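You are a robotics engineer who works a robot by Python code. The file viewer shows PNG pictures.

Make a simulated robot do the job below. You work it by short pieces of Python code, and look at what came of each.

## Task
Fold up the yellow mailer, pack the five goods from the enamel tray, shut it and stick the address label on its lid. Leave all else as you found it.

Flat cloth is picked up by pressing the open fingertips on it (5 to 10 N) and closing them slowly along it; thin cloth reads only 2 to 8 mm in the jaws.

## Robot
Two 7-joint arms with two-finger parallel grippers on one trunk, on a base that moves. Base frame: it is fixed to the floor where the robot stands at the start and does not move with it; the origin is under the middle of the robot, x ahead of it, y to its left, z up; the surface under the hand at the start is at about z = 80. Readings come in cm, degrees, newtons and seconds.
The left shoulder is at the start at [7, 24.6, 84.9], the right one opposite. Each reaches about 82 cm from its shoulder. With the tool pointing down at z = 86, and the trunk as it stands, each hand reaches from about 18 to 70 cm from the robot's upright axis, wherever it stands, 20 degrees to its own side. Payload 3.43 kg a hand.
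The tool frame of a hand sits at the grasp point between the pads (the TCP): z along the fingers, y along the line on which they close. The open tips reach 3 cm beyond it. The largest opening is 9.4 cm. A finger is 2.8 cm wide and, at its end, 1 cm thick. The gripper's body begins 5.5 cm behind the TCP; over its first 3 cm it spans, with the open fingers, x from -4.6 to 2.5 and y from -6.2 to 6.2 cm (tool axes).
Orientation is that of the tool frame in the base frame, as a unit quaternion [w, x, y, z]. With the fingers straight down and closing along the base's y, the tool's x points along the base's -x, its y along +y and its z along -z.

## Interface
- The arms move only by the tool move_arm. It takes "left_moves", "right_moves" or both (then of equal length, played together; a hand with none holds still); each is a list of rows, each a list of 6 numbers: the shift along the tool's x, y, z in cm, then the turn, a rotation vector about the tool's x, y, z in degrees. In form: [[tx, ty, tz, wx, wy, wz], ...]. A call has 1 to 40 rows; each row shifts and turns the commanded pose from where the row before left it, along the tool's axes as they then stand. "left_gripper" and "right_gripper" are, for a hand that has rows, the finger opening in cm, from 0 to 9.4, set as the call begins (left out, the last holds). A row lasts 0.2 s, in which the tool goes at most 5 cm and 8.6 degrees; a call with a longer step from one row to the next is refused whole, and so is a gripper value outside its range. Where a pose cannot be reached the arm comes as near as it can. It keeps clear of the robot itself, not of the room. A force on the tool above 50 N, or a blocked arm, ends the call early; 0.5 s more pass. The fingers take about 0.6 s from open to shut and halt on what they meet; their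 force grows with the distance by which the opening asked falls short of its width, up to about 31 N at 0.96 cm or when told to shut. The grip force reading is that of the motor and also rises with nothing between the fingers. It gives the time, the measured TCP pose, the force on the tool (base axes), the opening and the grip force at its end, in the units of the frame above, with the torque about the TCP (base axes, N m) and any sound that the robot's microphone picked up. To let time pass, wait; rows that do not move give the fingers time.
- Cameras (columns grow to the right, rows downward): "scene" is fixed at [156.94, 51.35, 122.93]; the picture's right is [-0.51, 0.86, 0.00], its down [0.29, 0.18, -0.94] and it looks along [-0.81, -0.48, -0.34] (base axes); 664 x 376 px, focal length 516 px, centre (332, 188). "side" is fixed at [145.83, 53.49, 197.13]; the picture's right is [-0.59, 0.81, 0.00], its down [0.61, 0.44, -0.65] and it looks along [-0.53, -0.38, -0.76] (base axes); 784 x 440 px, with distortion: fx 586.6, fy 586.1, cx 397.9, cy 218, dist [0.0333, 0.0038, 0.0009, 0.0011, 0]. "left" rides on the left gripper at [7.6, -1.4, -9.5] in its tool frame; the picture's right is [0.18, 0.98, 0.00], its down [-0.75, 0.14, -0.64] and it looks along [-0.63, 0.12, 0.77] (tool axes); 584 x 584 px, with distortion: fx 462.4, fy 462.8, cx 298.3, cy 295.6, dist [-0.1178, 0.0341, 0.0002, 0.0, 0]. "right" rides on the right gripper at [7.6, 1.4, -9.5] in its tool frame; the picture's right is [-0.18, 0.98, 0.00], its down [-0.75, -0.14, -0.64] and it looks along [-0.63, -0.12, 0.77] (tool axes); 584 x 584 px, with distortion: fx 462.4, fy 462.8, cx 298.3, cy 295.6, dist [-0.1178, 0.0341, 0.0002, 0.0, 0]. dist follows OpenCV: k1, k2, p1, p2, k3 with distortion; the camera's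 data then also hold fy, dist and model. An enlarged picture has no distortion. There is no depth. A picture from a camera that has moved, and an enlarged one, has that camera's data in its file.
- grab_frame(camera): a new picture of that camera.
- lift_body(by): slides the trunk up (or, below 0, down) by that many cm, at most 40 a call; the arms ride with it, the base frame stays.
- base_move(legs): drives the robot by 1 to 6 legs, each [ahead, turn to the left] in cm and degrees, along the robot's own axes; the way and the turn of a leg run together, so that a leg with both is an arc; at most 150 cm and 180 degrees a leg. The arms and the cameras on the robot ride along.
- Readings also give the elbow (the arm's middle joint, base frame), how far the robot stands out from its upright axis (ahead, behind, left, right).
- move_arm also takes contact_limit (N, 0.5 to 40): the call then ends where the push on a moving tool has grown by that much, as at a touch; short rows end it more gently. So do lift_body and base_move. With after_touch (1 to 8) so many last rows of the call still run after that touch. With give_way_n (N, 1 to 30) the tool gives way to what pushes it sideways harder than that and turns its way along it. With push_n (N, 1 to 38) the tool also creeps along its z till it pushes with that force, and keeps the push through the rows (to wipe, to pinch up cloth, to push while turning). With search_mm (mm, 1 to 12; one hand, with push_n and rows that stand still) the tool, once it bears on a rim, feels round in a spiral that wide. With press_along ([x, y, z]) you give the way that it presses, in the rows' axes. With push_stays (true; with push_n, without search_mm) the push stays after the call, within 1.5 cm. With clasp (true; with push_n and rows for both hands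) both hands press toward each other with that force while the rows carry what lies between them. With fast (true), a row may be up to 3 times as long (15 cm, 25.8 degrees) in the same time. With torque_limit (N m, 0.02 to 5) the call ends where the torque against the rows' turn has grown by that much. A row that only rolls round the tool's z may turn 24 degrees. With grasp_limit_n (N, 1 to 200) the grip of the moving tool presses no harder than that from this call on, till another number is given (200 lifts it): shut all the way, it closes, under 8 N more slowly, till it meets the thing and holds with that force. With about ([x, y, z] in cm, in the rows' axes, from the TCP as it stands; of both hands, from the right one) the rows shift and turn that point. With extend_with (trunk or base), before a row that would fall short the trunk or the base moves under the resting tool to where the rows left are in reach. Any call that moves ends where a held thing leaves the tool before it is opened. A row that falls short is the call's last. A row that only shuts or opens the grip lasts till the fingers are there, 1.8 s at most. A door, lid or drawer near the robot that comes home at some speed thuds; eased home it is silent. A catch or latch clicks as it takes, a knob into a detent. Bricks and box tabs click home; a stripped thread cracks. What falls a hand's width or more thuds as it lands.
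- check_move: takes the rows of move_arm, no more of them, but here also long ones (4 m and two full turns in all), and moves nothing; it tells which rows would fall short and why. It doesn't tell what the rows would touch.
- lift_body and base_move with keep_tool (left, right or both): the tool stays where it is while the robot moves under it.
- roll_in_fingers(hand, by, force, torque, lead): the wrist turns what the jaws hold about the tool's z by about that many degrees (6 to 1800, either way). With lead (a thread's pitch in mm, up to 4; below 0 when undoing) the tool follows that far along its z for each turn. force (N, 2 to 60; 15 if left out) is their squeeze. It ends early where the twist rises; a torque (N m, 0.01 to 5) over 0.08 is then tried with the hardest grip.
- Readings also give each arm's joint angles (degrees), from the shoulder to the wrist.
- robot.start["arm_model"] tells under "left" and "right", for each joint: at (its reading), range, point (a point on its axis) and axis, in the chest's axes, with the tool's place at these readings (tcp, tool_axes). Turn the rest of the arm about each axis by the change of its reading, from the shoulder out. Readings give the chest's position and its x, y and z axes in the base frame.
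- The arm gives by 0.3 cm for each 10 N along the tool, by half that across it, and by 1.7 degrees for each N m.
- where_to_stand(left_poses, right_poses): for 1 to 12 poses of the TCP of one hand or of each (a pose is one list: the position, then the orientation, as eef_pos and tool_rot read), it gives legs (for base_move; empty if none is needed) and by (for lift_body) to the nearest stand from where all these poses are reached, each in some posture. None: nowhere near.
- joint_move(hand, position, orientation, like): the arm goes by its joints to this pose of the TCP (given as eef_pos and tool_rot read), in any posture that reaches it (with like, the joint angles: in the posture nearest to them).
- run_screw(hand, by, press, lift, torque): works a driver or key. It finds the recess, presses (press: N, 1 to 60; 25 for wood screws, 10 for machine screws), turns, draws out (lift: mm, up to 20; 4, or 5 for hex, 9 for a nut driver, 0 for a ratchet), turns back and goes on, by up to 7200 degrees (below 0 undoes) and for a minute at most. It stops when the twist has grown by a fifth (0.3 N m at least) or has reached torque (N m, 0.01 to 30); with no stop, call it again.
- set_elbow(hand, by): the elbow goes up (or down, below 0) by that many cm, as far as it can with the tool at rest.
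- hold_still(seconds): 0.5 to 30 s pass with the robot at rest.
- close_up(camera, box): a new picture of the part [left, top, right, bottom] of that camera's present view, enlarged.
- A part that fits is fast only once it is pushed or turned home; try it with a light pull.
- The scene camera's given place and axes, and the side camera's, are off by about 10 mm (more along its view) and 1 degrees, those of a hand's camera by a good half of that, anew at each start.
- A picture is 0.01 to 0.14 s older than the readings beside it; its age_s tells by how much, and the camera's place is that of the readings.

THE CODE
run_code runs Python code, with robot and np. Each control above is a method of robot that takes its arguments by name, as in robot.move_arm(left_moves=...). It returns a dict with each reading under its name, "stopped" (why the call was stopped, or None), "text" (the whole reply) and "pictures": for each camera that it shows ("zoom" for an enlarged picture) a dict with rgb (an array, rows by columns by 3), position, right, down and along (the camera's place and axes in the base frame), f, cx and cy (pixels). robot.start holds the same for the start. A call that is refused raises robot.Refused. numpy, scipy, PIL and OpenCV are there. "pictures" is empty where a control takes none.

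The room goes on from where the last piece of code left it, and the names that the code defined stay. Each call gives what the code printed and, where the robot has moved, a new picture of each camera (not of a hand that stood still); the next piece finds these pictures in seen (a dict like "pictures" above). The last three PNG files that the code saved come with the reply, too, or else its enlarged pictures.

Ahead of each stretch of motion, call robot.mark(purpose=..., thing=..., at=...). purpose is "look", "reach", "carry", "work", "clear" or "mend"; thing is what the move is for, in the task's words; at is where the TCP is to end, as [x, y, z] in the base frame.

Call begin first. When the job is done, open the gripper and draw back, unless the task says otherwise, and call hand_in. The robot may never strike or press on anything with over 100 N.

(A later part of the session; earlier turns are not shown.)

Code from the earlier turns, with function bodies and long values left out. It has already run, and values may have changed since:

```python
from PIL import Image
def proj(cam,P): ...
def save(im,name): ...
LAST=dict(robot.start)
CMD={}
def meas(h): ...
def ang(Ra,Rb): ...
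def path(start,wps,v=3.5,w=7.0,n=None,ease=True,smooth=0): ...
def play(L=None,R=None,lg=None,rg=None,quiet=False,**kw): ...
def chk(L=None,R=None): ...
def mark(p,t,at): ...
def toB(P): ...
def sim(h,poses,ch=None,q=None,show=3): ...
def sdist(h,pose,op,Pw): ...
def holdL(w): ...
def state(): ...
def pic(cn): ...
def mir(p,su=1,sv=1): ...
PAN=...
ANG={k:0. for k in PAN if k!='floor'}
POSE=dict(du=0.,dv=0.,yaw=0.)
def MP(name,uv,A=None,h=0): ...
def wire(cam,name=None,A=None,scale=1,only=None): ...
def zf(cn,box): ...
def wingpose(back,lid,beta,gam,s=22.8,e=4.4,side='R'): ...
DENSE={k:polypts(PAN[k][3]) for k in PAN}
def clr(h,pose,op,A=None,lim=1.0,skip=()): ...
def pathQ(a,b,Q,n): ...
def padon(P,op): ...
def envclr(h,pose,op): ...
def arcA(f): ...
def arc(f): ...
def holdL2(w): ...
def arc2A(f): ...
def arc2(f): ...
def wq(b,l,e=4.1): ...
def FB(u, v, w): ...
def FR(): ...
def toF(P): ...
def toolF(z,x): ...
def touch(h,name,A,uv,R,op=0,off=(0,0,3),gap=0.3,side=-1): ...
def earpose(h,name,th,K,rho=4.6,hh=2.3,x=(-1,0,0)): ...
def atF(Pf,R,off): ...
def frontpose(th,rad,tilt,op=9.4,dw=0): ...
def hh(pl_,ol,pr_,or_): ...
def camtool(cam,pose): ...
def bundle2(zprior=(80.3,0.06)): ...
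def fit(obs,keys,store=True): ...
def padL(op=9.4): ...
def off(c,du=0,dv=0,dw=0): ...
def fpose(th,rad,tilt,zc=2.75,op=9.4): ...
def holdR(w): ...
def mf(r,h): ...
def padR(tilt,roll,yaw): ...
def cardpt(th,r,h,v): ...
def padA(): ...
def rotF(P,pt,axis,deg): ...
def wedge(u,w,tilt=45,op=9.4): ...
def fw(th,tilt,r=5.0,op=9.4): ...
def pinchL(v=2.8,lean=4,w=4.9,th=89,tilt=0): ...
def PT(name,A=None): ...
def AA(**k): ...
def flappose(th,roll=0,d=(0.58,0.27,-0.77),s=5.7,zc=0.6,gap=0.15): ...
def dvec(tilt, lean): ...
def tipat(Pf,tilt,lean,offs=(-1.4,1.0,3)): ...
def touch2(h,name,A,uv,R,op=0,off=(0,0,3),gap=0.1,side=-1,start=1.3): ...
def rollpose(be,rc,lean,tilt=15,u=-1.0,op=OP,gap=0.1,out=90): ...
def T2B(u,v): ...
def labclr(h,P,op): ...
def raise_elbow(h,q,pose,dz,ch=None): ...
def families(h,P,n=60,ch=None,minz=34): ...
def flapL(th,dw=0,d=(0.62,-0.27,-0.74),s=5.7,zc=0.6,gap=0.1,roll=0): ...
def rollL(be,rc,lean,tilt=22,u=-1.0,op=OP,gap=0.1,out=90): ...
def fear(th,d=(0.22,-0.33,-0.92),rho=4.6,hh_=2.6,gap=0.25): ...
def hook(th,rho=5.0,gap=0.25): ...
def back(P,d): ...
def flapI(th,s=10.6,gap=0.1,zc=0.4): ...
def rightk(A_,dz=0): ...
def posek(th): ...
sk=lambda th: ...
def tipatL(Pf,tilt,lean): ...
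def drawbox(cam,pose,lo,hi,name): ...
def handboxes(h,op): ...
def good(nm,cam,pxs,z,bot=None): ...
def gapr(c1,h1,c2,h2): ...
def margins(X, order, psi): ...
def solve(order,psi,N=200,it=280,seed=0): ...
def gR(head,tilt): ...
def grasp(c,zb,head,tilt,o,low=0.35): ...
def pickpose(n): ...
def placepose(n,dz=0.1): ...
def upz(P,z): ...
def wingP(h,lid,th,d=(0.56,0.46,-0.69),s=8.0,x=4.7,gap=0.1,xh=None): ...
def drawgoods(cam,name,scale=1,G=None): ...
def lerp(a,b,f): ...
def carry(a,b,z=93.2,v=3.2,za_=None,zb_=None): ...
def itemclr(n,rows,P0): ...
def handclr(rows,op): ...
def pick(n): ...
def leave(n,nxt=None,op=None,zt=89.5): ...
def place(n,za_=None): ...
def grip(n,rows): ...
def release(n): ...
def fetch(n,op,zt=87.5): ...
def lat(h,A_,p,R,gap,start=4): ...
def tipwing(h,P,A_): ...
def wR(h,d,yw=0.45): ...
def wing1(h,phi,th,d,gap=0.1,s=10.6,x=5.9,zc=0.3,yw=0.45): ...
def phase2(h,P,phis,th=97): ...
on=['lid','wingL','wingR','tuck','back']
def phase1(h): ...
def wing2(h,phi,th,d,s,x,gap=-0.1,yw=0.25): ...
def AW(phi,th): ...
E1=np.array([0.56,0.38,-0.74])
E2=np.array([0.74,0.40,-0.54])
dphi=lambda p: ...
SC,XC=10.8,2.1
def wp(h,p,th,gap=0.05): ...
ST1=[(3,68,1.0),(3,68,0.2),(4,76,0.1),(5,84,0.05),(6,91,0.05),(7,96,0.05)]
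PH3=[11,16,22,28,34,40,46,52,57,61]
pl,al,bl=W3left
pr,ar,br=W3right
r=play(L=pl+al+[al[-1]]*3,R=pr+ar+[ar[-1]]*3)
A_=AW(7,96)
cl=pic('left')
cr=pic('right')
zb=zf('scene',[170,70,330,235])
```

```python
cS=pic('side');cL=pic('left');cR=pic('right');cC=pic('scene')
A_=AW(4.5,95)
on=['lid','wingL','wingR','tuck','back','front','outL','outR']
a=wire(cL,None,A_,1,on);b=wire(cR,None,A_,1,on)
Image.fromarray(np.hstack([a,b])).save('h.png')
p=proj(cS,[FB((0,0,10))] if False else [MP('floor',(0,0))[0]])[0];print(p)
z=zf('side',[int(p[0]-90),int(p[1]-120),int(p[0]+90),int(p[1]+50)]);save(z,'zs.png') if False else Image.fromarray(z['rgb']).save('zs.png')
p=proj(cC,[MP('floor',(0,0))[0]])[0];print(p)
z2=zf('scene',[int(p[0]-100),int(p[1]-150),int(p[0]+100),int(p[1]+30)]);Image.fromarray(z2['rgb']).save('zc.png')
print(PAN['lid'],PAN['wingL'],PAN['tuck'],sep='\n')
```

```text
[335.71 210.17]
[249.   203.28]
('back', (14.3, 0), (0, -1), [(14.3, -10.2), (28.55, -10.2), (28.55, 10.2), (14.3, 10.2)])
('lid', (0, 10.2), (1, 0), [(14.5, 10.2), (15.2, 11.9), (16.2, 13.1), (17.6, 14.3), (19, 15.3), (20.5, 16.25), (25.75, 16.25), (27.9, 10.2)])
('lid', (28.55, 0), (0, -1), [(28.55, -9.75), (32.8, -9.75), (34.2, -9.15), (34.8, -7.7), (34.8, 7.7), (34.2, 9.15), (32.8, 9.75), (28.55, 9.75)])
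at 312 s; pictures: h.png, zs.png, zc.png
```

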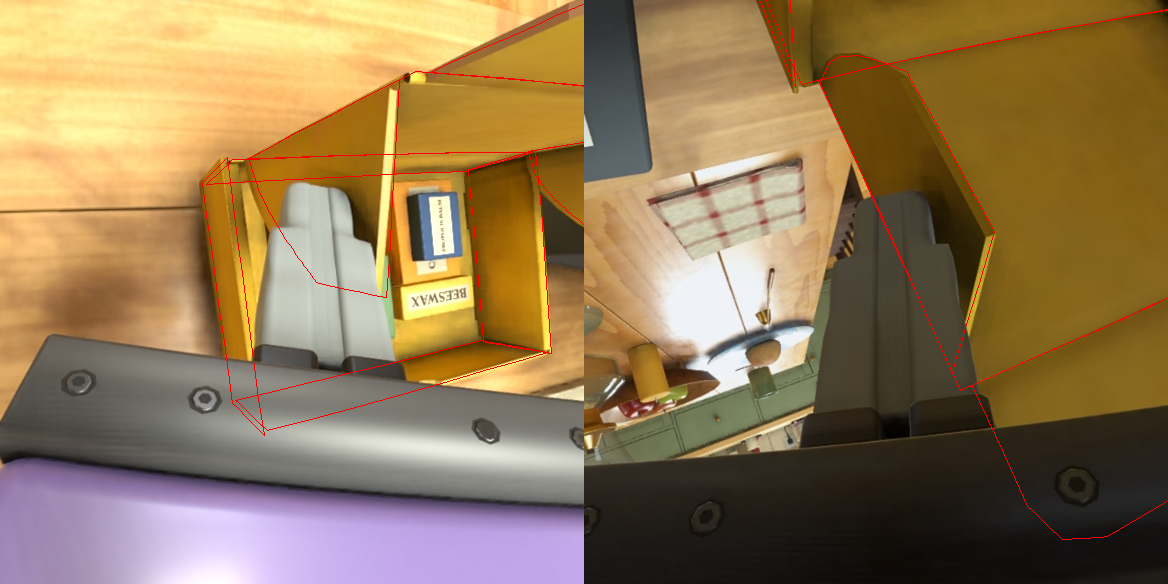

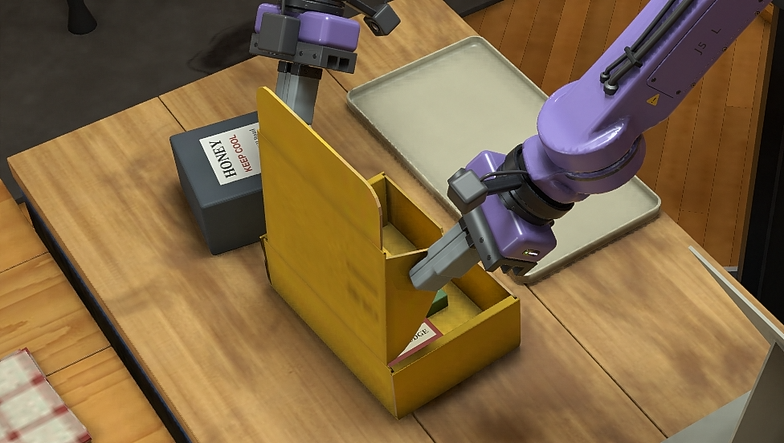

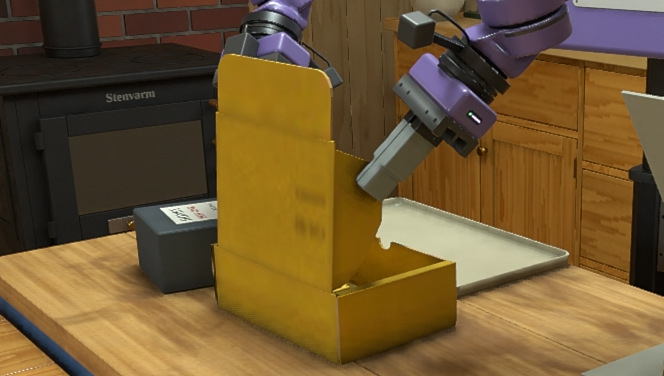

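```python
zl=zf('left',[180,120,340,280]);zr=zf('right',[150,0,330,180])
a=wire(zl,None,A_,1,on+['inL','spL']);b=wire(zr,None,A_,1,on+['inR','spR'])
Image.fromarray(np.hstack([a,b])).save('h.png')
Image.fromarray(np.hstack([zl['rgb'],np.clip(zr['rgb']*2.0,0,255).astype(np.uint8)])).save('h2.png')
zl2=zf('left',[250,150,450,350]);zr2=zf('right',[240,160,440,360])
Image.fromarray(np.hstack([zl2['rgb'],np.clip(zr2['rgb']*2.0,0,255).astype(np.uint8)])).save('h3.png')
for h in('left','right'):
    nm='wingL' if h=='left' else 'wingR'
    print(h,sdist(h,meas(h),0,MP(nm,DENSE[nm],A_)),tipwing(h,meas(h),A_),mf(LAST,h), FR().T@meas(h)[1][:,2])
print(E1,E2)
```

```text
left {'fp0': 0.1929917467257294, 'fp1': 0.9545422294969617, 'fp2': 1.9861698281579414, 'fm0': 1.069539486607914, 'fm1': 2.104671192344183, 'fm2': 3.0655789088450054, 'body': 6.426069618382367, 'motor': 7.3285407693521645, 'body2': 9.426069618382366, 'cam': 10.37615213370085, 'strut': 12.666169130264516, 'wrist': 12.426069618382368} (np.float64(9.715904602282908), np.float64(3.40059396720037)) [-0.16  2.43 -0.06] [ 0.56 -0.38 -0.74]
right {'fp0': 0.022131873885543385, 'fp1': 0.7352195037056569, 'fp2': 1.7634977374569363, 'fm0': 0.8999908096004996, 'fm1': 1.9416224145058196, 'fm2': 2.8417291217594913, 'body': 6.207135326574573, 'motor': 7.439757327667789, 'body2': 9.207135326574573, 'cam': 10.145360708012365, 'strut': 11.855391055798272, 'wrist': 12.207135326574573} (np.float64(9.586145733392687), np.float64(3.2433476781811628)) [ 0.33 -2.27  0.21] [ 0.55  0.38 -0.74]
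[ 0.56  0.38 -0.74] [ 0.74  0.4  -0.54]
at 312 s; pictures: h.png, h2.png, h3.png
```

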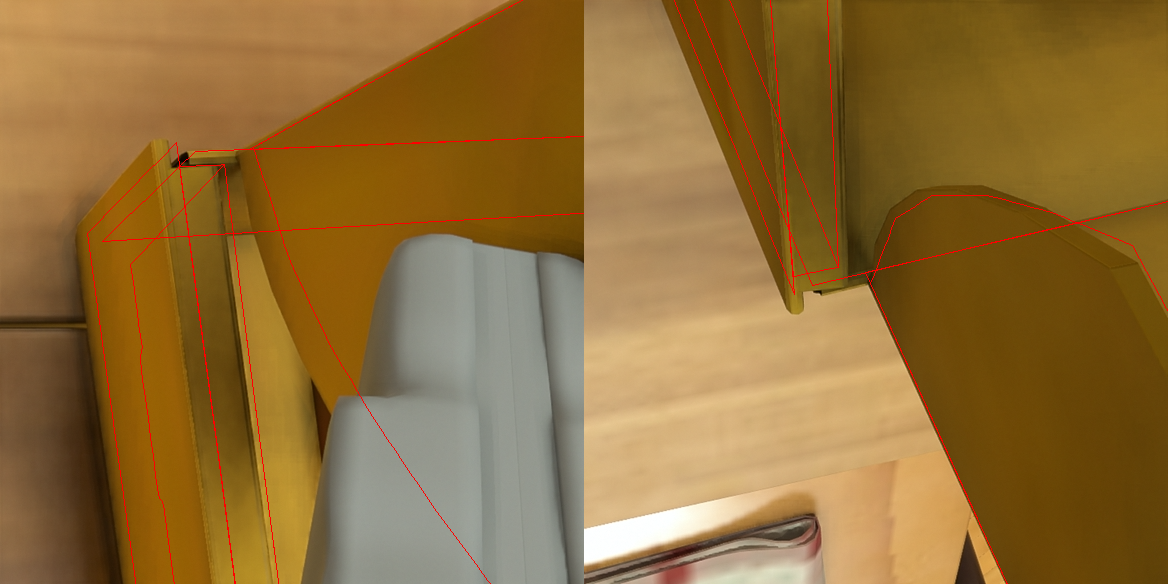

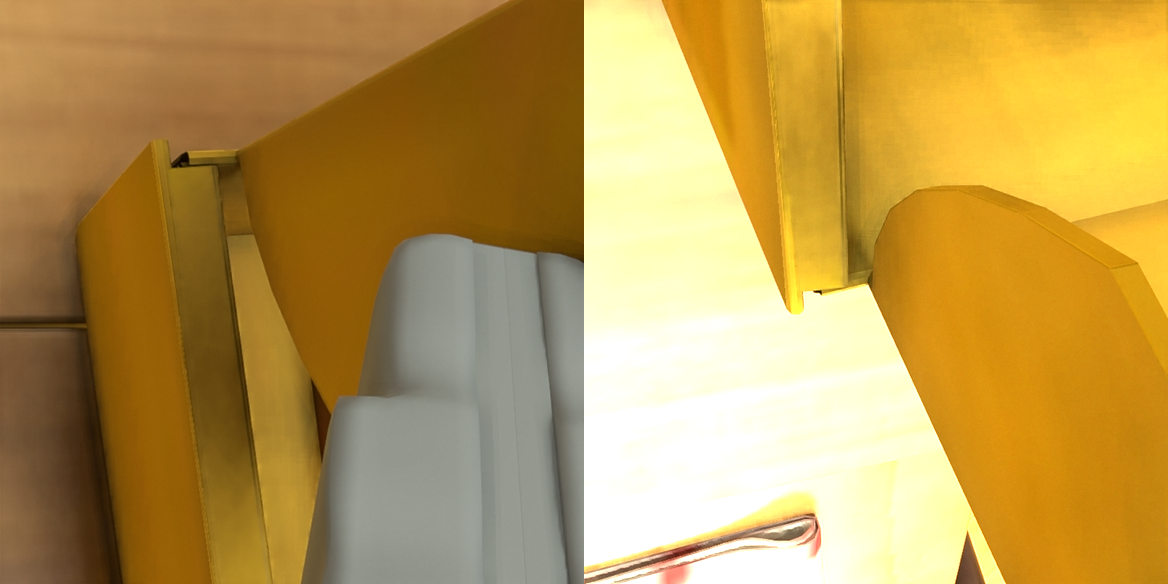

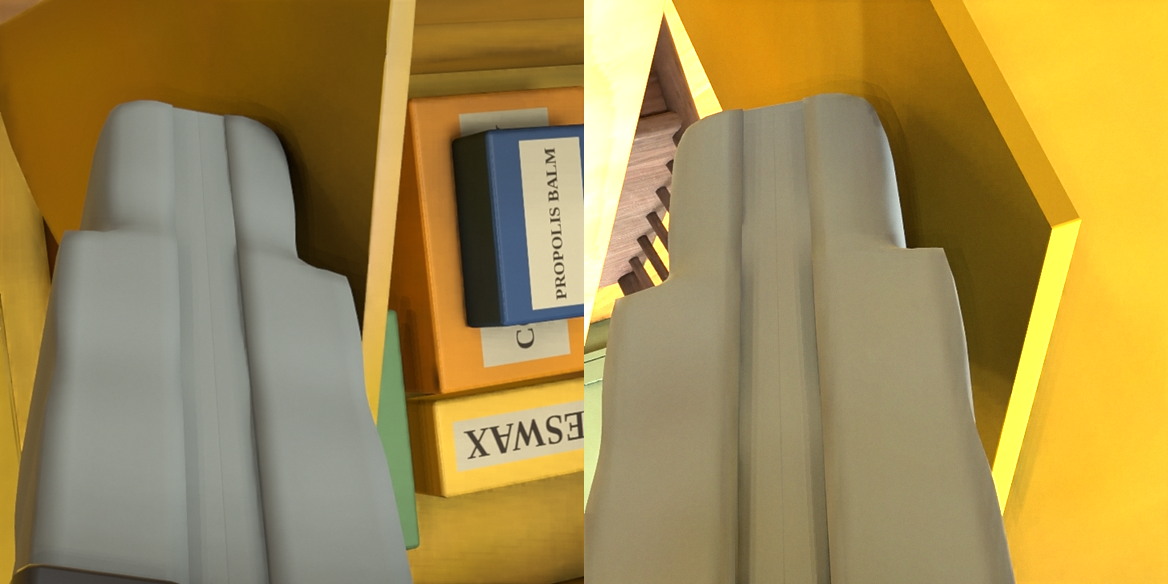

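```python
L0=CMD['left'];R0=CMD['right']
print(toF(L0[0]),toF(R0[0]),toF(meas('left')[0]),toF(meas('right')[0]))
def seq(P,sg): return [off(P,0,sg*0.7,0),off(P,0.05,sg*1.45,0),off(P,0.7,sg*1.35,0.05),off(P,1.35,sg*1.05,0.1),off(P,1.35,sg*0.6,0.1),off(P,1.3,sg*0.25,0.1),off(P,1.3,sg*0.03,0.1),off(P,1.3,sg*0.03,0.1),off(P,1.3,sg*0.03,0.1),off(P,1.3,sg*0.03,0.1)]
Ls=seq(L0,1);Rs=seq(R0,-1)
for h,P in(('left',Ls[-1]),('right',Rs[-1])): print(h,clr(h,P,0,A_),envclr(h,P,0) if False else '')
mark('mend','wings of the mailer lid',Ls[-1][0])
r=play(Ls,Rs)
print(mf(r,'left'),mf(r,'right'))
cL=pic('left');cR=pic('right')
a=wire(cL,None,A_,1,on);b=wire(cR,None,A_,1,on)
Image.fromarray(np.hstack([a,b])).save('h.png')
```

```text
[ 1.42 12.12 18.7 ] [  1.42 -12.12  18.7 ] [ 1.37 12.26 18.77] [  1.57 -12.13  18.67]
left {'wingL': ('fp0', 0.02)} 
right {'wingR': ('fp0', 0.03)} 
t=314.2 stop=None
 left p=[79.04, -8.56, 98.73] F=[0.7, 4.3, -0.1] T=[0.01, 0.0, 0.04] w=0.0 g=23.9
 right p=[72.74, -32.27, 98.8] F=[-0.7, -2.8, 0.5] T=[-0.03, 0.03, -0.08] w=0.01 g=24.2
 left joints allow a turn about the tool's z of: [360.0, -60.0] | right joints allow a turn about the tool's z of: [320.0, -240.0]
[-0.53  3.06  0.59] [-0.41 -2.46 -0.3 ]
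at 314 s; pictures: scene, right, left, side, h.png
```

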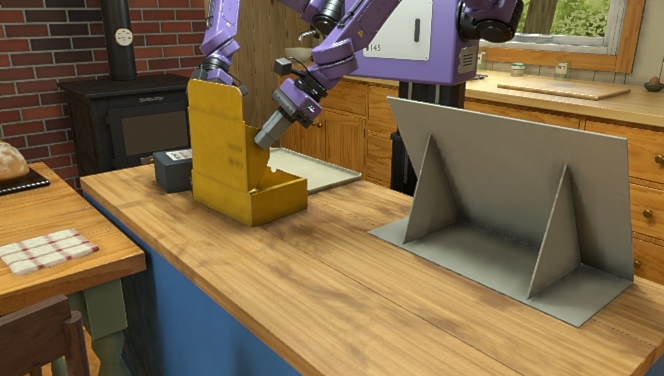

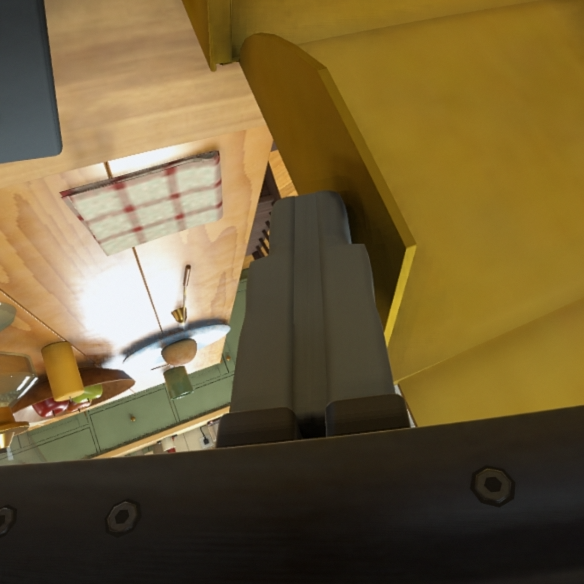

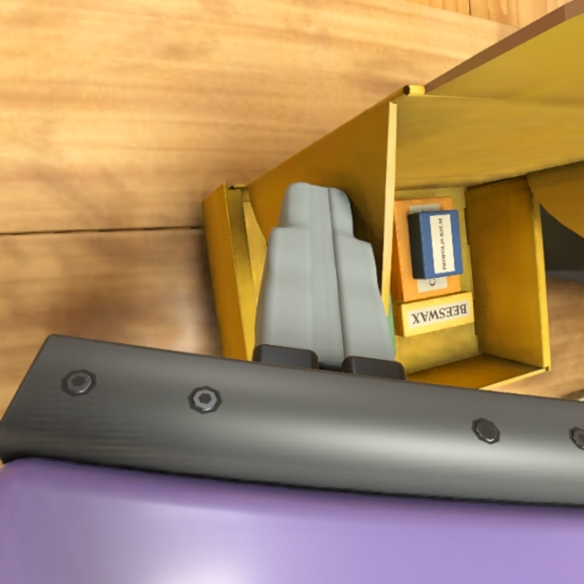

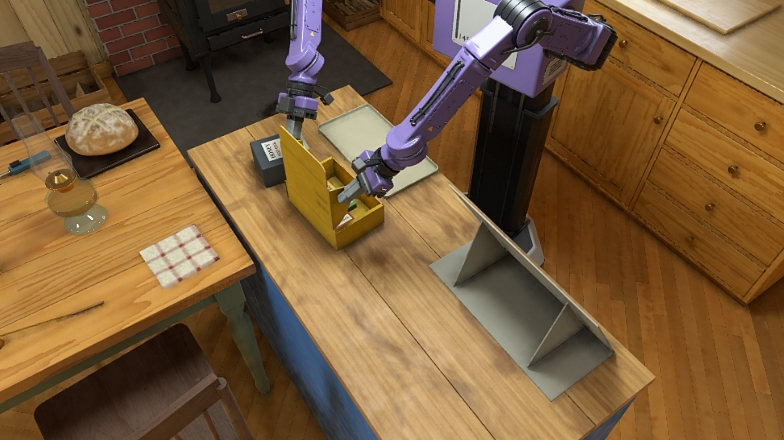

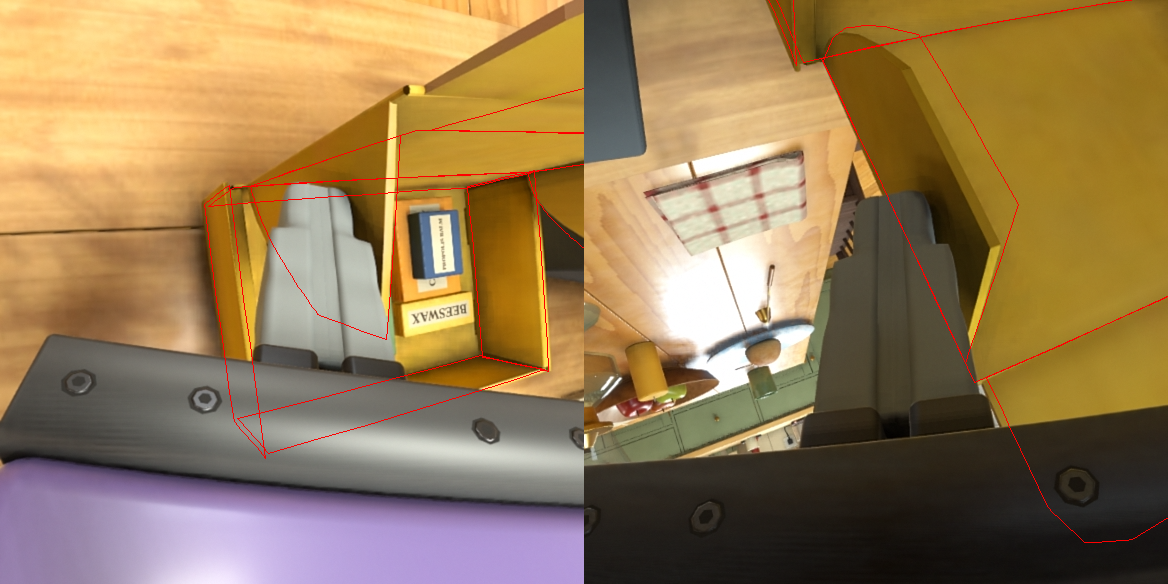

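```python
ANG.update(lid=0,wingL=96,wingR=96)
o=fit([(cL,'wingL',(27.9,10.2),(393,99)),(cR,'wingR',(25.75,-16.25),(410,246)),(cR,'wingR',(20.5,-16.25),(323,67)),(cR,'lid',(28.55,-10.2),(395,382))],['lid','wingL','wingR'],store=False)
A_=AA(**o)
for h in('left','right'):
    nm='wingL' if h=='left' else 'wingR'
    Rp,t=PT(nm,A_);P=meas(h);sg=1 if h=='left' else -1
    q=(toB(P[0]+P[1]@np.array([1.4*sg,1,3]))-t)@Rp
    print(h,q[0]-14.3,abs(q[1])-10.2,q[2],tipwing(h,P,A_),toF(P[0]))
a=wire(cL,None,A_,1,on);b=wire(cR,None,A_,1,on)
Image.fromarray(np.hstack([a,b])).save('h.png')
print(LAST['text'])
```

```text
{'lid': 0.25, 'wingL': 96.0, 'wingR': 90.36} res [  4.  -4.   1.  -2.  -2.  -3. -15.   4.]
left 10.516222679063777 2.002910864301681 -0.1851499895165921 (np.float64(9.38416626524063), np.float64(2.713423224428494)) [ 2.74 12.31 18.73]
right 10.559429672653618 2.025752091074297 0.10685637297761232 (np.float64(9.436913943101175), np.float64(2.8422850151242525)) [  2.75 -12.23  18.8 ]
time: 314.2
left_eef_pos: [79.04, -8.56, 98.73]
left_tool_rot: [0.212, 0.908, -0.209, 0.295]
left_ft_force: [0.7, 4.3, -0.1]
left_mean force: [0.27, 3.09, 0.59]
left_wrist_torque: [0.01, 0.0, 0.04]
left_gripper_width: 0.0
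left_grasp_force: 23.9
left_joint angles: [127.9, -9.3, 14.3, 84.4, 75.1, -16.6, 112.2]
left_elbow: [48.09, 12.35, 135.09]
right_eef_pos: [72.74, -32.27, 98.8]
right_tool_rot: [0.335, 0.029, 0.933, 0.13]
right_ft_force: [-0.7, -2.8, 0.5]
right_mean force: [-1.03, -2.27, -0.3]
right_wrist_torque: [-0.03, 0.03, -0.08]
right_gripper_width: 0.01
right_grasp_force: 24.2
right_joint angles: [131.9, 40.6, 23.3, 106.8, 67.9, 14.6, -107.1]
right_elbow: [36.86, -48.74, 133.28]
left joints allow a turn about the tool's z of: [360.0, -60.0]
right joints allow a turn about the tool's z of: [320.0, -240.0]
trunk travel left (down, up): [-78.0, 6.0]
robot x, y, heading: [15.31, -3.97, -5.4]
stands out: [67.0, 27.2, 30.9, 50.5]
chest position: [15.15, -3.89, 119.86]
chest axes: [[0.9956, -0.0937, 0.0], [0.0937, 0.9956, 0.0], [0.0, 0.0, 1.0]]
at 314 s; pictures: h.png
```

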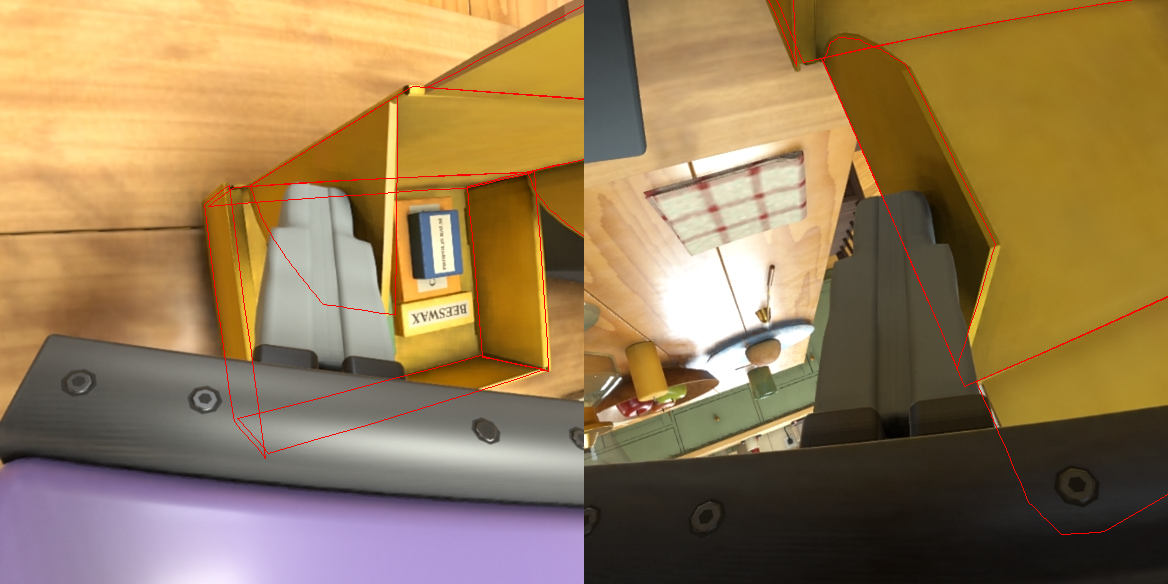

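```python
ANG.update(lid=0.25,wingL=94,wingR=91)
SC,XC=10.55,2.0
OFFW={}
for h in('left','right'):
    P=wp(h,0.25,96);d=FR().T@(CMD[h][0]-P[0]);print(h,d,ang(P[1],CMD[h][1]));OFFW[h]=d
OFFW['left'][1]-=0.10;OFFW['right'][1]+=0.16
def wq(h,p):
    d=OFFW[h];c,s=np.cos(np.radians(p)),np.sin(np.radians(p))
    return off(wp(h,p,96),d[0]*c-d[2]*s,d[1],d[0]*s+d[2]*c)
PH4=[2,6,11,16,22,28,34,40,46,52,57,61]
bl=[wq('left',p) for p in PH4];br=[wq('right',p) for p in PH4]
for p,a,b in zip(PH4,bl,br): print(p,toF(a[0]),toF(b[0]),clr('left',a,0,AW(p,96),0.8),clr('right',b,0,AW(p,96),0.8))
sim('left',bl);sim('right',br)
print(chk(bl,br))
```

```text
left [-0.05 -0.01  0.02] 0.0
right [-0.05  0.01  0.02] 0.0
2 [ 2.4  12.05 18.73] [  2.4  -11.99  18.73] {'wingL': ('fp0', 0.05)} {'wingR': ('fp0', 0.01)}
6 [ 1.67 12.05 18.53] [  1.67 -11.99  18.53] {'wingL': ('fp0', 0.06)} {'wingR': ('fp0', 0.01)}
11 [ 0.76 12.05 18.17] [  0.76 -11.98  18.17] {'wingL': ('fp0', 0.05)} {'wingR': ('fp0', 0.01)}
16 [-0.13 12.04 17.71] [ -0.13 -11.98  17.71] {'wingL': ('fp0', 0.04)} {'wingR': ('fp0', -0.0)}
22 [-1.15 12.04 17.05] [ -1.15 -11.97  17.05] {'wingL': ('fp0', 0.04)} {'wingR': ('fp0', -0.02)}
28 [-2.1  12.03 16.3 ] [ -2.1  -11.96  16.3 ] {'wingL': ('fp0', 0.03)} {'wingR': ('fp0', -0.03)}
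34 [-2.98 12.02 15.45] [ -2.98 -11.95  15.45] {'wingL': ('fp0', 0.01)} {'wingR': ('fp0', -0.05)}
40 [-3.76 12.   14.52] [ -3.76 -11.93  14.52] {'wingL': ('fp0', -0.0)} {'wingR': ('fp0', -0.06)}
46 [-4.46 11.99 13.51] [ -4.46 -11.92  13.51] {'wingL': ('fp0', -0.02)} {'wingR': ('fp0', -0.08)}
52 [-5.05 11.97 12.43] [ -5.05 -11.9   12.43] {'tuck': ('body', 0.67), 'wingL': ('fp0', -0.03)} {'tuck': ('body', 0.63), 'wingR': ('fp0', -0.05)}
57 [-5.47 11.95 11.5 ] [ -5.47 -11.89  11.5 ] {'tuck': ('body', 0.49), 'wingL': ('fp0', -0.01)} {'tuck': ('body', 0.43), 'wingR': ('fp0', -0.03)}
61 [-5.74 11.94 10.73] [ -5.74 -11.88  10.73] {'tuck': ('body', 0.46), 'wingL': ('fp0', 0.01), 'outL': ('fm0', 0.66), 'spL': ('fm0', 0.66)} {'tuck': ('body', 0.4), 'wingR': ('fp0', -0.03), 'outR': ('fm0', 0.64), 'spR': ('fm0', 0.65)}
2 [127.  -2.  21.  90.  78.  -8.  98.] err 0.01 stand 6.6 elb [-37.  21.  55.] wr [-15.  10.  32.] d 48.4
5 [110.  25.  48.  99.  41.  22.  88.] err 0.00 stand 5.2 elb [-36.  33.  47.] wr [-19.  11.  29.] d 45.1
8 [ 97.  33.  57. 105.  16.  31.  95.] err 0.00 stand 5.3 elb [-37.  37.  41.] wr [-23.  11.  25.] d 42.9
11 [ 86.  36.  63. 106.  -2.  36. 101.] err 0.00 stand 5.2 elb [-38.  38.  37.] wr [-25.  11.  21.] d 42.5
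2 [130.  47.  27. 112.  52.  21. -99.] err 0.00 stand 37.4 elb [-40. -47.  51.] wr [-20. -28.  32.] d 40.1
5 [121.  58.  35. 119.  26.  31. -89.] err 0.00 stand 37.2 elb [-42. -50.  46.] wr [-24. -28.  29.] d 36.9
8 [108.  64.  42. 123.   2.  38. -79.] err 0.00 stand 37.3 elb [-43. -52.  42.] wr [-27. -28.  25.] d 35.1
11 [ 97.  65.  47. 123. -17.  43. -69.] err 0.00 stand 37.4 elb [-43. -52.  40.] wr [-29. -28.  21.] d 35.1
every row is in reach
at 314 s; pictures: scene, side
```

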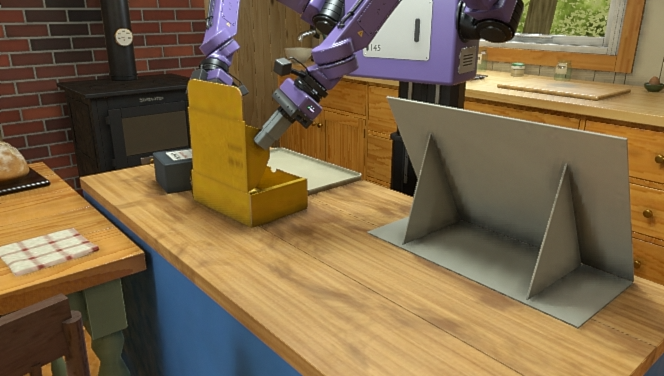

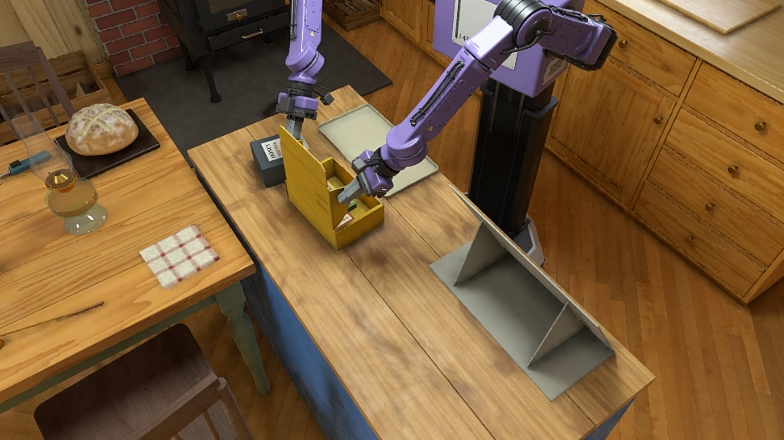

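```python
PHa=[0.8,2,4,6.5,9.5,12.5,15.5,18.5,21.5,24,26,27.3,28,28,28]
bl=[wq('left',p) for p in PHa];br=[wq('right',p) for p in PHa]
mark('work','mailer lid with its wings',bl[-1][0])
r=play(bl,br)
print(mf(r,'left'),mf(r,'right'),toF(meas('left')[0])-toF(bl[-1][0]),toF(meas('right')[0])-toF(br[-1][0]))
cL=pic('left');cR=pic('right');A_=AW(28,96)
a=wire(cL,None,A_,1,on);b=wire(cR,None,A_,1,on)
Image.fromarray(np.hstack([a,b])).save('h.png')
```

```text
t=317.5 stop=None
 left p=[74.4, -7.45, 96.5] F=[1.2, 2.3, 0.5] T=[0.0, -0.03, 0.06] w=0.0 g=24.4
 right p=[68.15, -30.96, 96.3] F=[-0.6, -2.4, 1.6] T=[-0.04, -0.05, -0.04] w=0.01 g=24.2
 left joints allow a turn about the tool's z of: [260.0, -170.0] | right joints allow a turn about the tool's z of: [320.0, -220.0]
[1.42 2.33 0.55] [-0.04 -2.3   1.37] [0.07 0.15 0.2 ] [ 0.08 -0.18  0.  ]
at 317 s; pictures: scene, right, left, side, h.png
```

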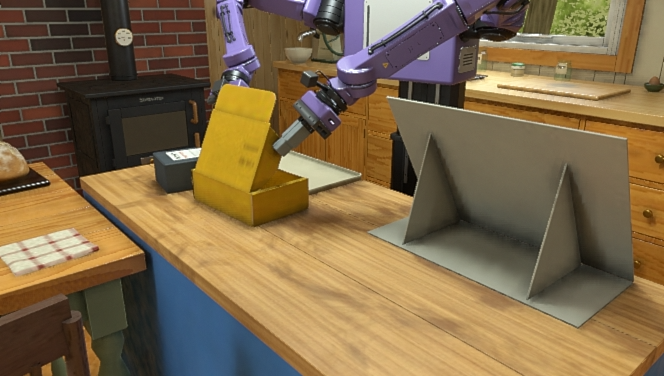

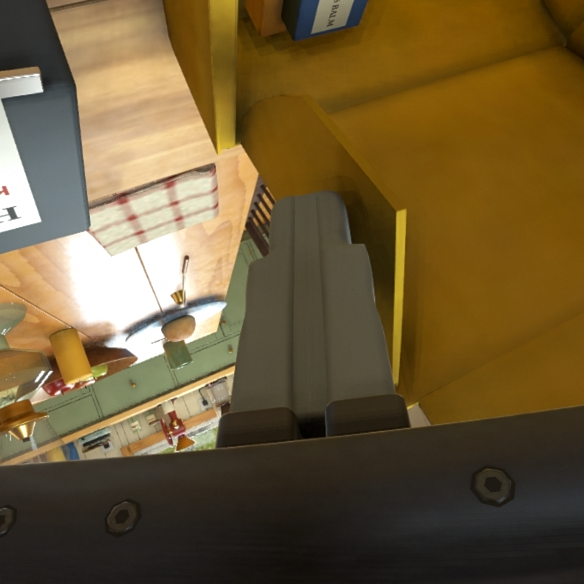

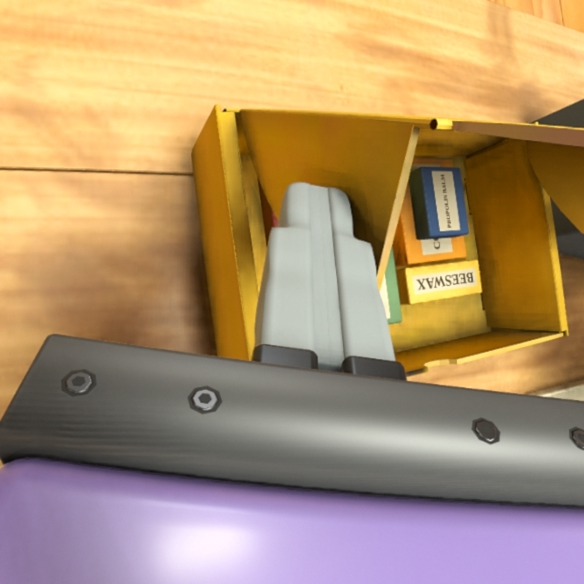

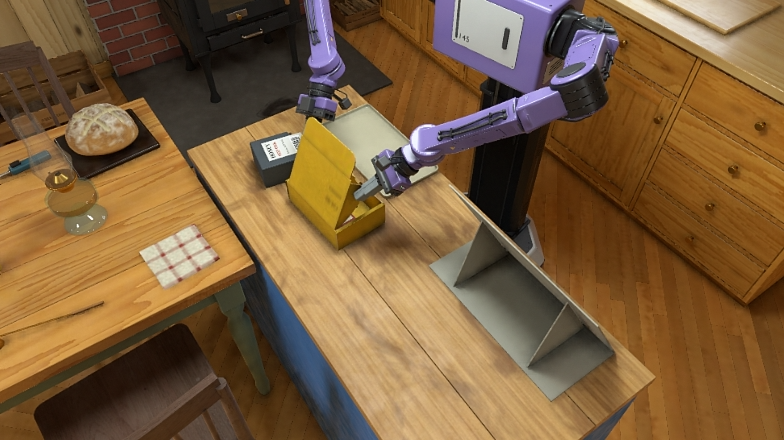

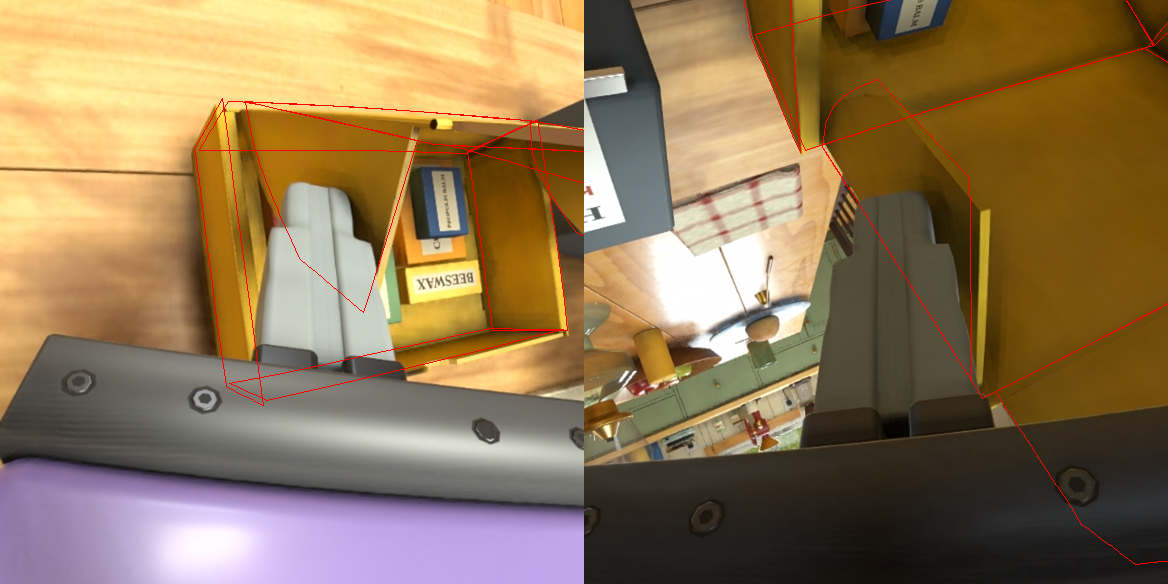

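```python
zl=zf('left',[190,80,470,360]);zr=zf('right',[190,80,470,420-60])
Image.fromarray(np.hstack([zl['rgb'],np.clip(zr['rgb']*1.6,0,255).astype(np.uint8)])).save('h2.png')
ANG.update(lid=26,wingL=96,wingR=96)
o=fit([(cL,'wingL',(27.9,10.2),(416,126)),(cL,'lid',(28.55,9.75),(433,124)),(cR,'wingR',(25.75,-16.25),(402,210)),(cR,'wingR',(20.5,-16.25),(308,96)),(cR,'lid',(28.55,-10.2),(405,404)),(cR,'lid',(14.3,-10.2),(240,145)),(cL,'lid',(14.3,10.2),(243,111))],['lid','wingL','wingR','du','dv'],store=False)
A_=AA(**o)
for h in('left','right'):
    nm='wingL' if h=='left' else 'wingR'
    Rp,t=PT(nm,A_);P=meas(h);sg=1 if h=='left' else -1
    q=(toB(P[0]+P[1]@np.array([1.4*sg,1,3]))-t)@Rp
    print(h,q[0]-14.3,abs(q[1])-10.2,q[2],tipwing(h,P,A_),toF(P[0]),sdist(h,P,0,MP(nm,DENSE[nm],A_)))
a=wire(cL,None,A_,1,on);b=wire(cR,None,A_,1,on)
Image.fromarray(np.hstack([a,b])).save('h.png')
cS=pic('side');p=proj(cS,[MP('floor',(0,0))[0]])[0]
z=zf('side',[int(p[0]-70),int(p[1]-100),int(p[0]+70),int(p[1]+45)]);Image.fromarray(z['rgb']).save('zs.png')
```

```text
{'lid': 24.37, 'wingL': 96.0, 'wingR': 95.1, 'du': -7.95, 'dv': -10.1} res [  1.  -5.  16.  -1.   0.  -8.  -3. -10.   1.   2.   2.  -6.  -3.  -1.]
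left 10.404831785229518 2.1702888032354117 0.13909497018786493 (np.float64(9.573810959681552), np.float64(3.24205054393072)) [-2.03 12.19 16.5 ] {'fp0': -0.04585213628185292, 'fp1': 0.4923781563801473, 'fp2': 1.8669561995559458, 'fm0': 0.7818252545989226, 'fm1': 1.8135241006839617, 'fm2': 2.6002149532651506, 'body': 6.3145153631300195, 'motor': 7.256314131020607, 'body2': 9.290130346512889, 'cam': 9.196023756709527, 'strut': 11.858205432225665, 'wrist': 12.244367449066846}
right 10.203593997703798 2.233009013019492 -0.27925787243046374 (np.float64(9.38319503725723), np.float64(3.330259625692735)) [ -2.02 -12.14  16.3 ] {'fp0': 0.3055584188985067, 'fp1': 0.8693047906230185, 'fp2': 1.9065651971087823, 'fm0': 1.1845339249998201, 'fm1': 2.2392265387205, 'fm2': 2.9478788845193393, 'body': 6.327132283652816, 'motor': 6.940948070888944, 'body2': 9.29879066094617, 'cam': 10.182043641126395, 'strut': 12.109863400402467, 'wrist': 12.245313185685593}
at 317 s; pictures: h2.png, h.png, zs.png
```

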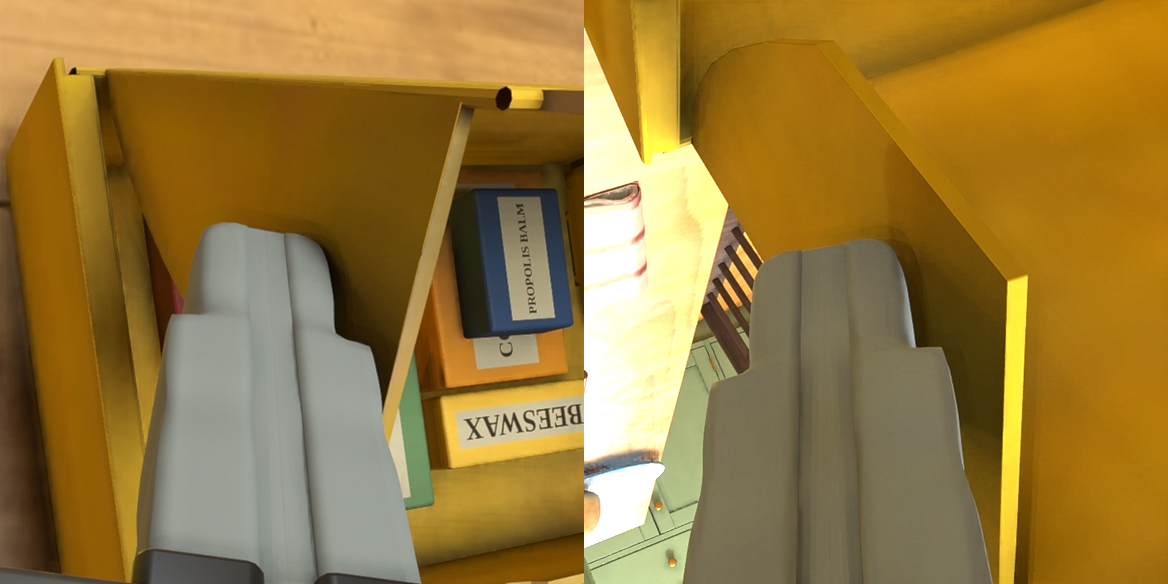

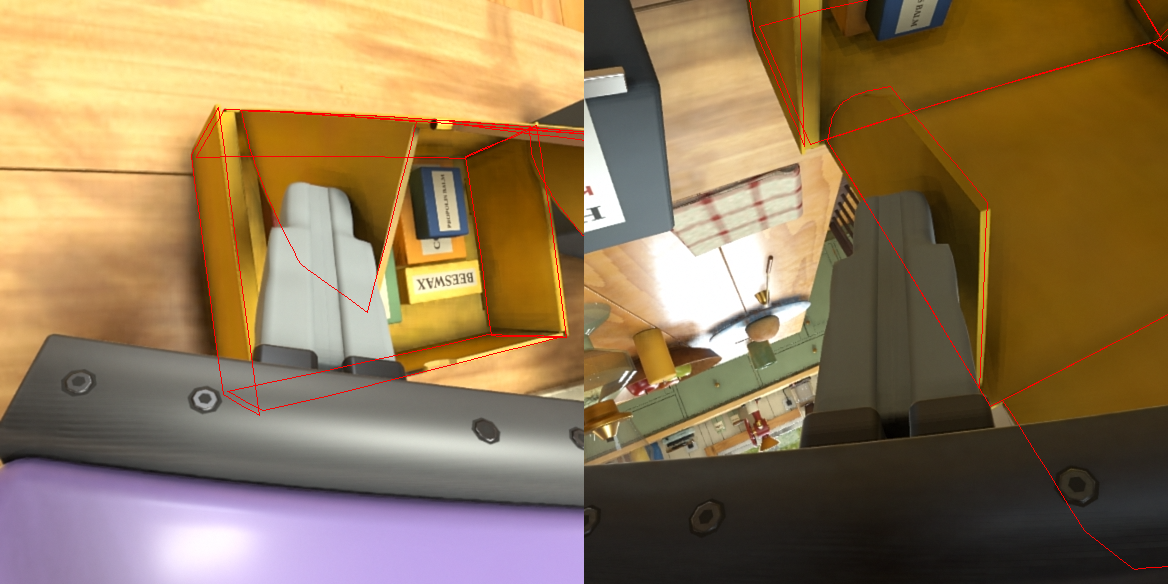

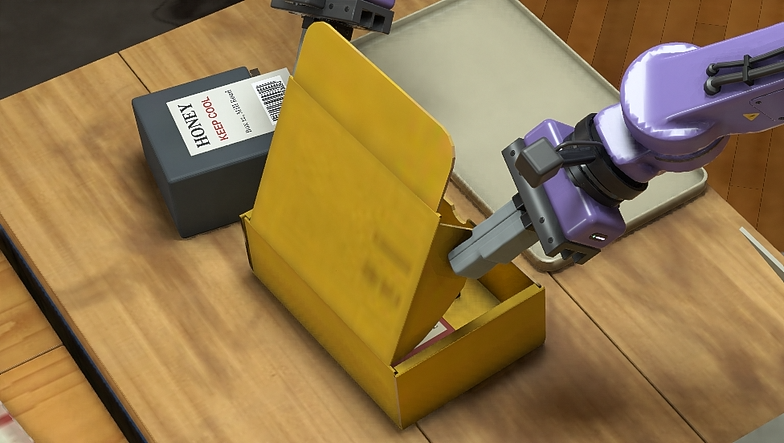

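```python
old={h:CMD[h] for h in('left','right')}
oldF={h:wq(h,28) for h in old}
# move the model by the slide along u only
dU=-0.44;yw_=np.radians(POSE['yaw']);POSE['du']+=dU*np.cos(yw_);POSE['dv']+=dU*np.sin(yw_)
ANG.update(lid=24.4)
HNG=np.array([7.3,0,7.1])
def corner(h,P): return toF(P[0]+P[1]@np.array([1.4*(1 if h=='left' else -1),1,3]))
C0={h:corner(h,old[h]) for h in old};print(C0)
def wz(h,p,pin=0.0):
    a=np.radians(p-24.4);c,s=np.cos(a),np.sin(a);d=C0[h]-HNG
    q=HNG+np.array([d[0]*c-d[2]*s,d[1],d[0]*s+d[2]*c]);q[1]-=np.sign(q[1])*pin
    R=wR(h,dphi(p+3.6*max(0,1-(p-24.4)/37)),0.3)
    return atF(q,R,[1.4*(1 if h=='left' else -1),1,3])
for h in old: print(np.round(wz(h,24.4)[0]-old[h][0],2),ang(wz(h,24.4)[1],old[h][1]))
PHb=[25.2,26.5,28.5,31,34,37,40,42.5,44.5,45.6,46,46,46]
bl=[wz('left',p,min(0.12,(p-24.4)*0.05)) for p in PHb];br=[wz('right',p,min(0.12,(p-24.4)*0.05)) for p in PHb]
for p,a,b in list(zip(PHb,bl,br))[::3]: print(p,toF(a[0]),toF(b[0]),clr('left',a,0,AW(p,96),0.8),clr('right',b,0,AW(p,96),0.8))
sim('left',bl,show=4)
mark('work','mailer lid with its wings',bl[-1][0])
r=play(bl,br)
print(mf(r,'left'),mf(r,'right'),toF(meas('left')[0])-toF(bl[-1][0]),toF(meas('right')[0])-toF(br[-1][0]))
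cL=pic('left');cR=pic('right');A_=AW(46,96)
a=wire(cL,None,A_,1,on);b=wire(cR,None,A_,1,on)
Image.fromarray(np.hstack([a,b])).save('h.png');state()
```

```text
{'left': array([ 0.97,  9.92, 15.53]), 'right': array([ 0.97, -9.85, 15.53])}
[ 0. -0.  0.] 0.0
[0. 0. 0.] 0.0
25.2 [-1.78 11.99 16.2 ] [ -1.78 -11.92  16.2 ] {'wingL': ('fp0', -0.01)} {'wingR': ('fp0', -0.05)}
31 [-2.62 11.9  15.42] [ -2.62 -11.82  15.42] {'wingL': ('fp0', -0.07)} {'wingR': ('fp0', -0.13)}
40 [-3.78 11.88 14.06] [ -3.78 -11.8   14.06] {'wingL': ('fp0', -0.05)} {'wingR': ('fp0', -0.11)}
45.6 [-4.39 11.86 13.13] [ -4.39 -11.79  13.13] {'wingL': ('fp0', -0.03)} {'wingR': ('fp0', -0.07)}
46 [-4.43 11.86 13.06] [ -4.43 -11.79  13.06] {'wingL': ('fp0', -0.03)} {'wingR': ('fp0', -0.06)}
3 [105.  28.  52. 101.  31.  26.  91.] err 0.00 stand 5.3 elb [-36.  35.  45.] wr [-21.  11.  28.] d 44.2
7 [ 97.  32.  57. 105.  17.  31.  95.] err 0.00 stand 5.5 elb [-37.  37.  42.] wr [-23.  11.  25.] d 43.0
11 [ 95.  33.  58. 105.  13.  32.  96.] err 0.00 stand 5.5 elb [-37.  37.  41.] wr [-23.  11.  24.] d 42.8
12 [ 95.  33.  58. 105.  13.  32.  96.] err 0.00 stand 5.5 elb [-37.  37.  41.] wr [-23.  11.  24.] d 42.8
t=320.1 stop=None
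 left p=[71.73, -6.91, 93.04] F=[0.6, 1.0, 0.8] T=[-0.07, -0.02, 0.04] w=0.0 g=24.3
 right p=[65.51, -30.1, 93.05] F=[0.5, -1.3, 0.2] T=[-0.03, -0.01, -0.07] w=0.01 g=23.8
 left joints allow a turn about the tool's z of: [200.0, -170.0] | right joints allow a turn about the tool's z of: [310.0, -200.0]
[0.47 1.39 1.09] [ 0.75 -1.59  0.82] [ 0.12  0.16 -0.02] [ 0.07 -0.2  -0.01]
left [ 95.  34.  59. 105.  13.  32.  96.] tcp [-10.91   2.08  13.04] elb [-37.  37.  41.] wr [-23.  11.  24.] stand 5.4 chest z 120.04
right [108.  64.  42. 123.  -0.  38. -78.] tcp [-13.65 -21.78  13.05] elb [-43. -52.  42.] wr [-28. -28.  25.] stand 37.3 chest z 120.04
at 320 s; pictures: scene, right, left, side, h.png
```

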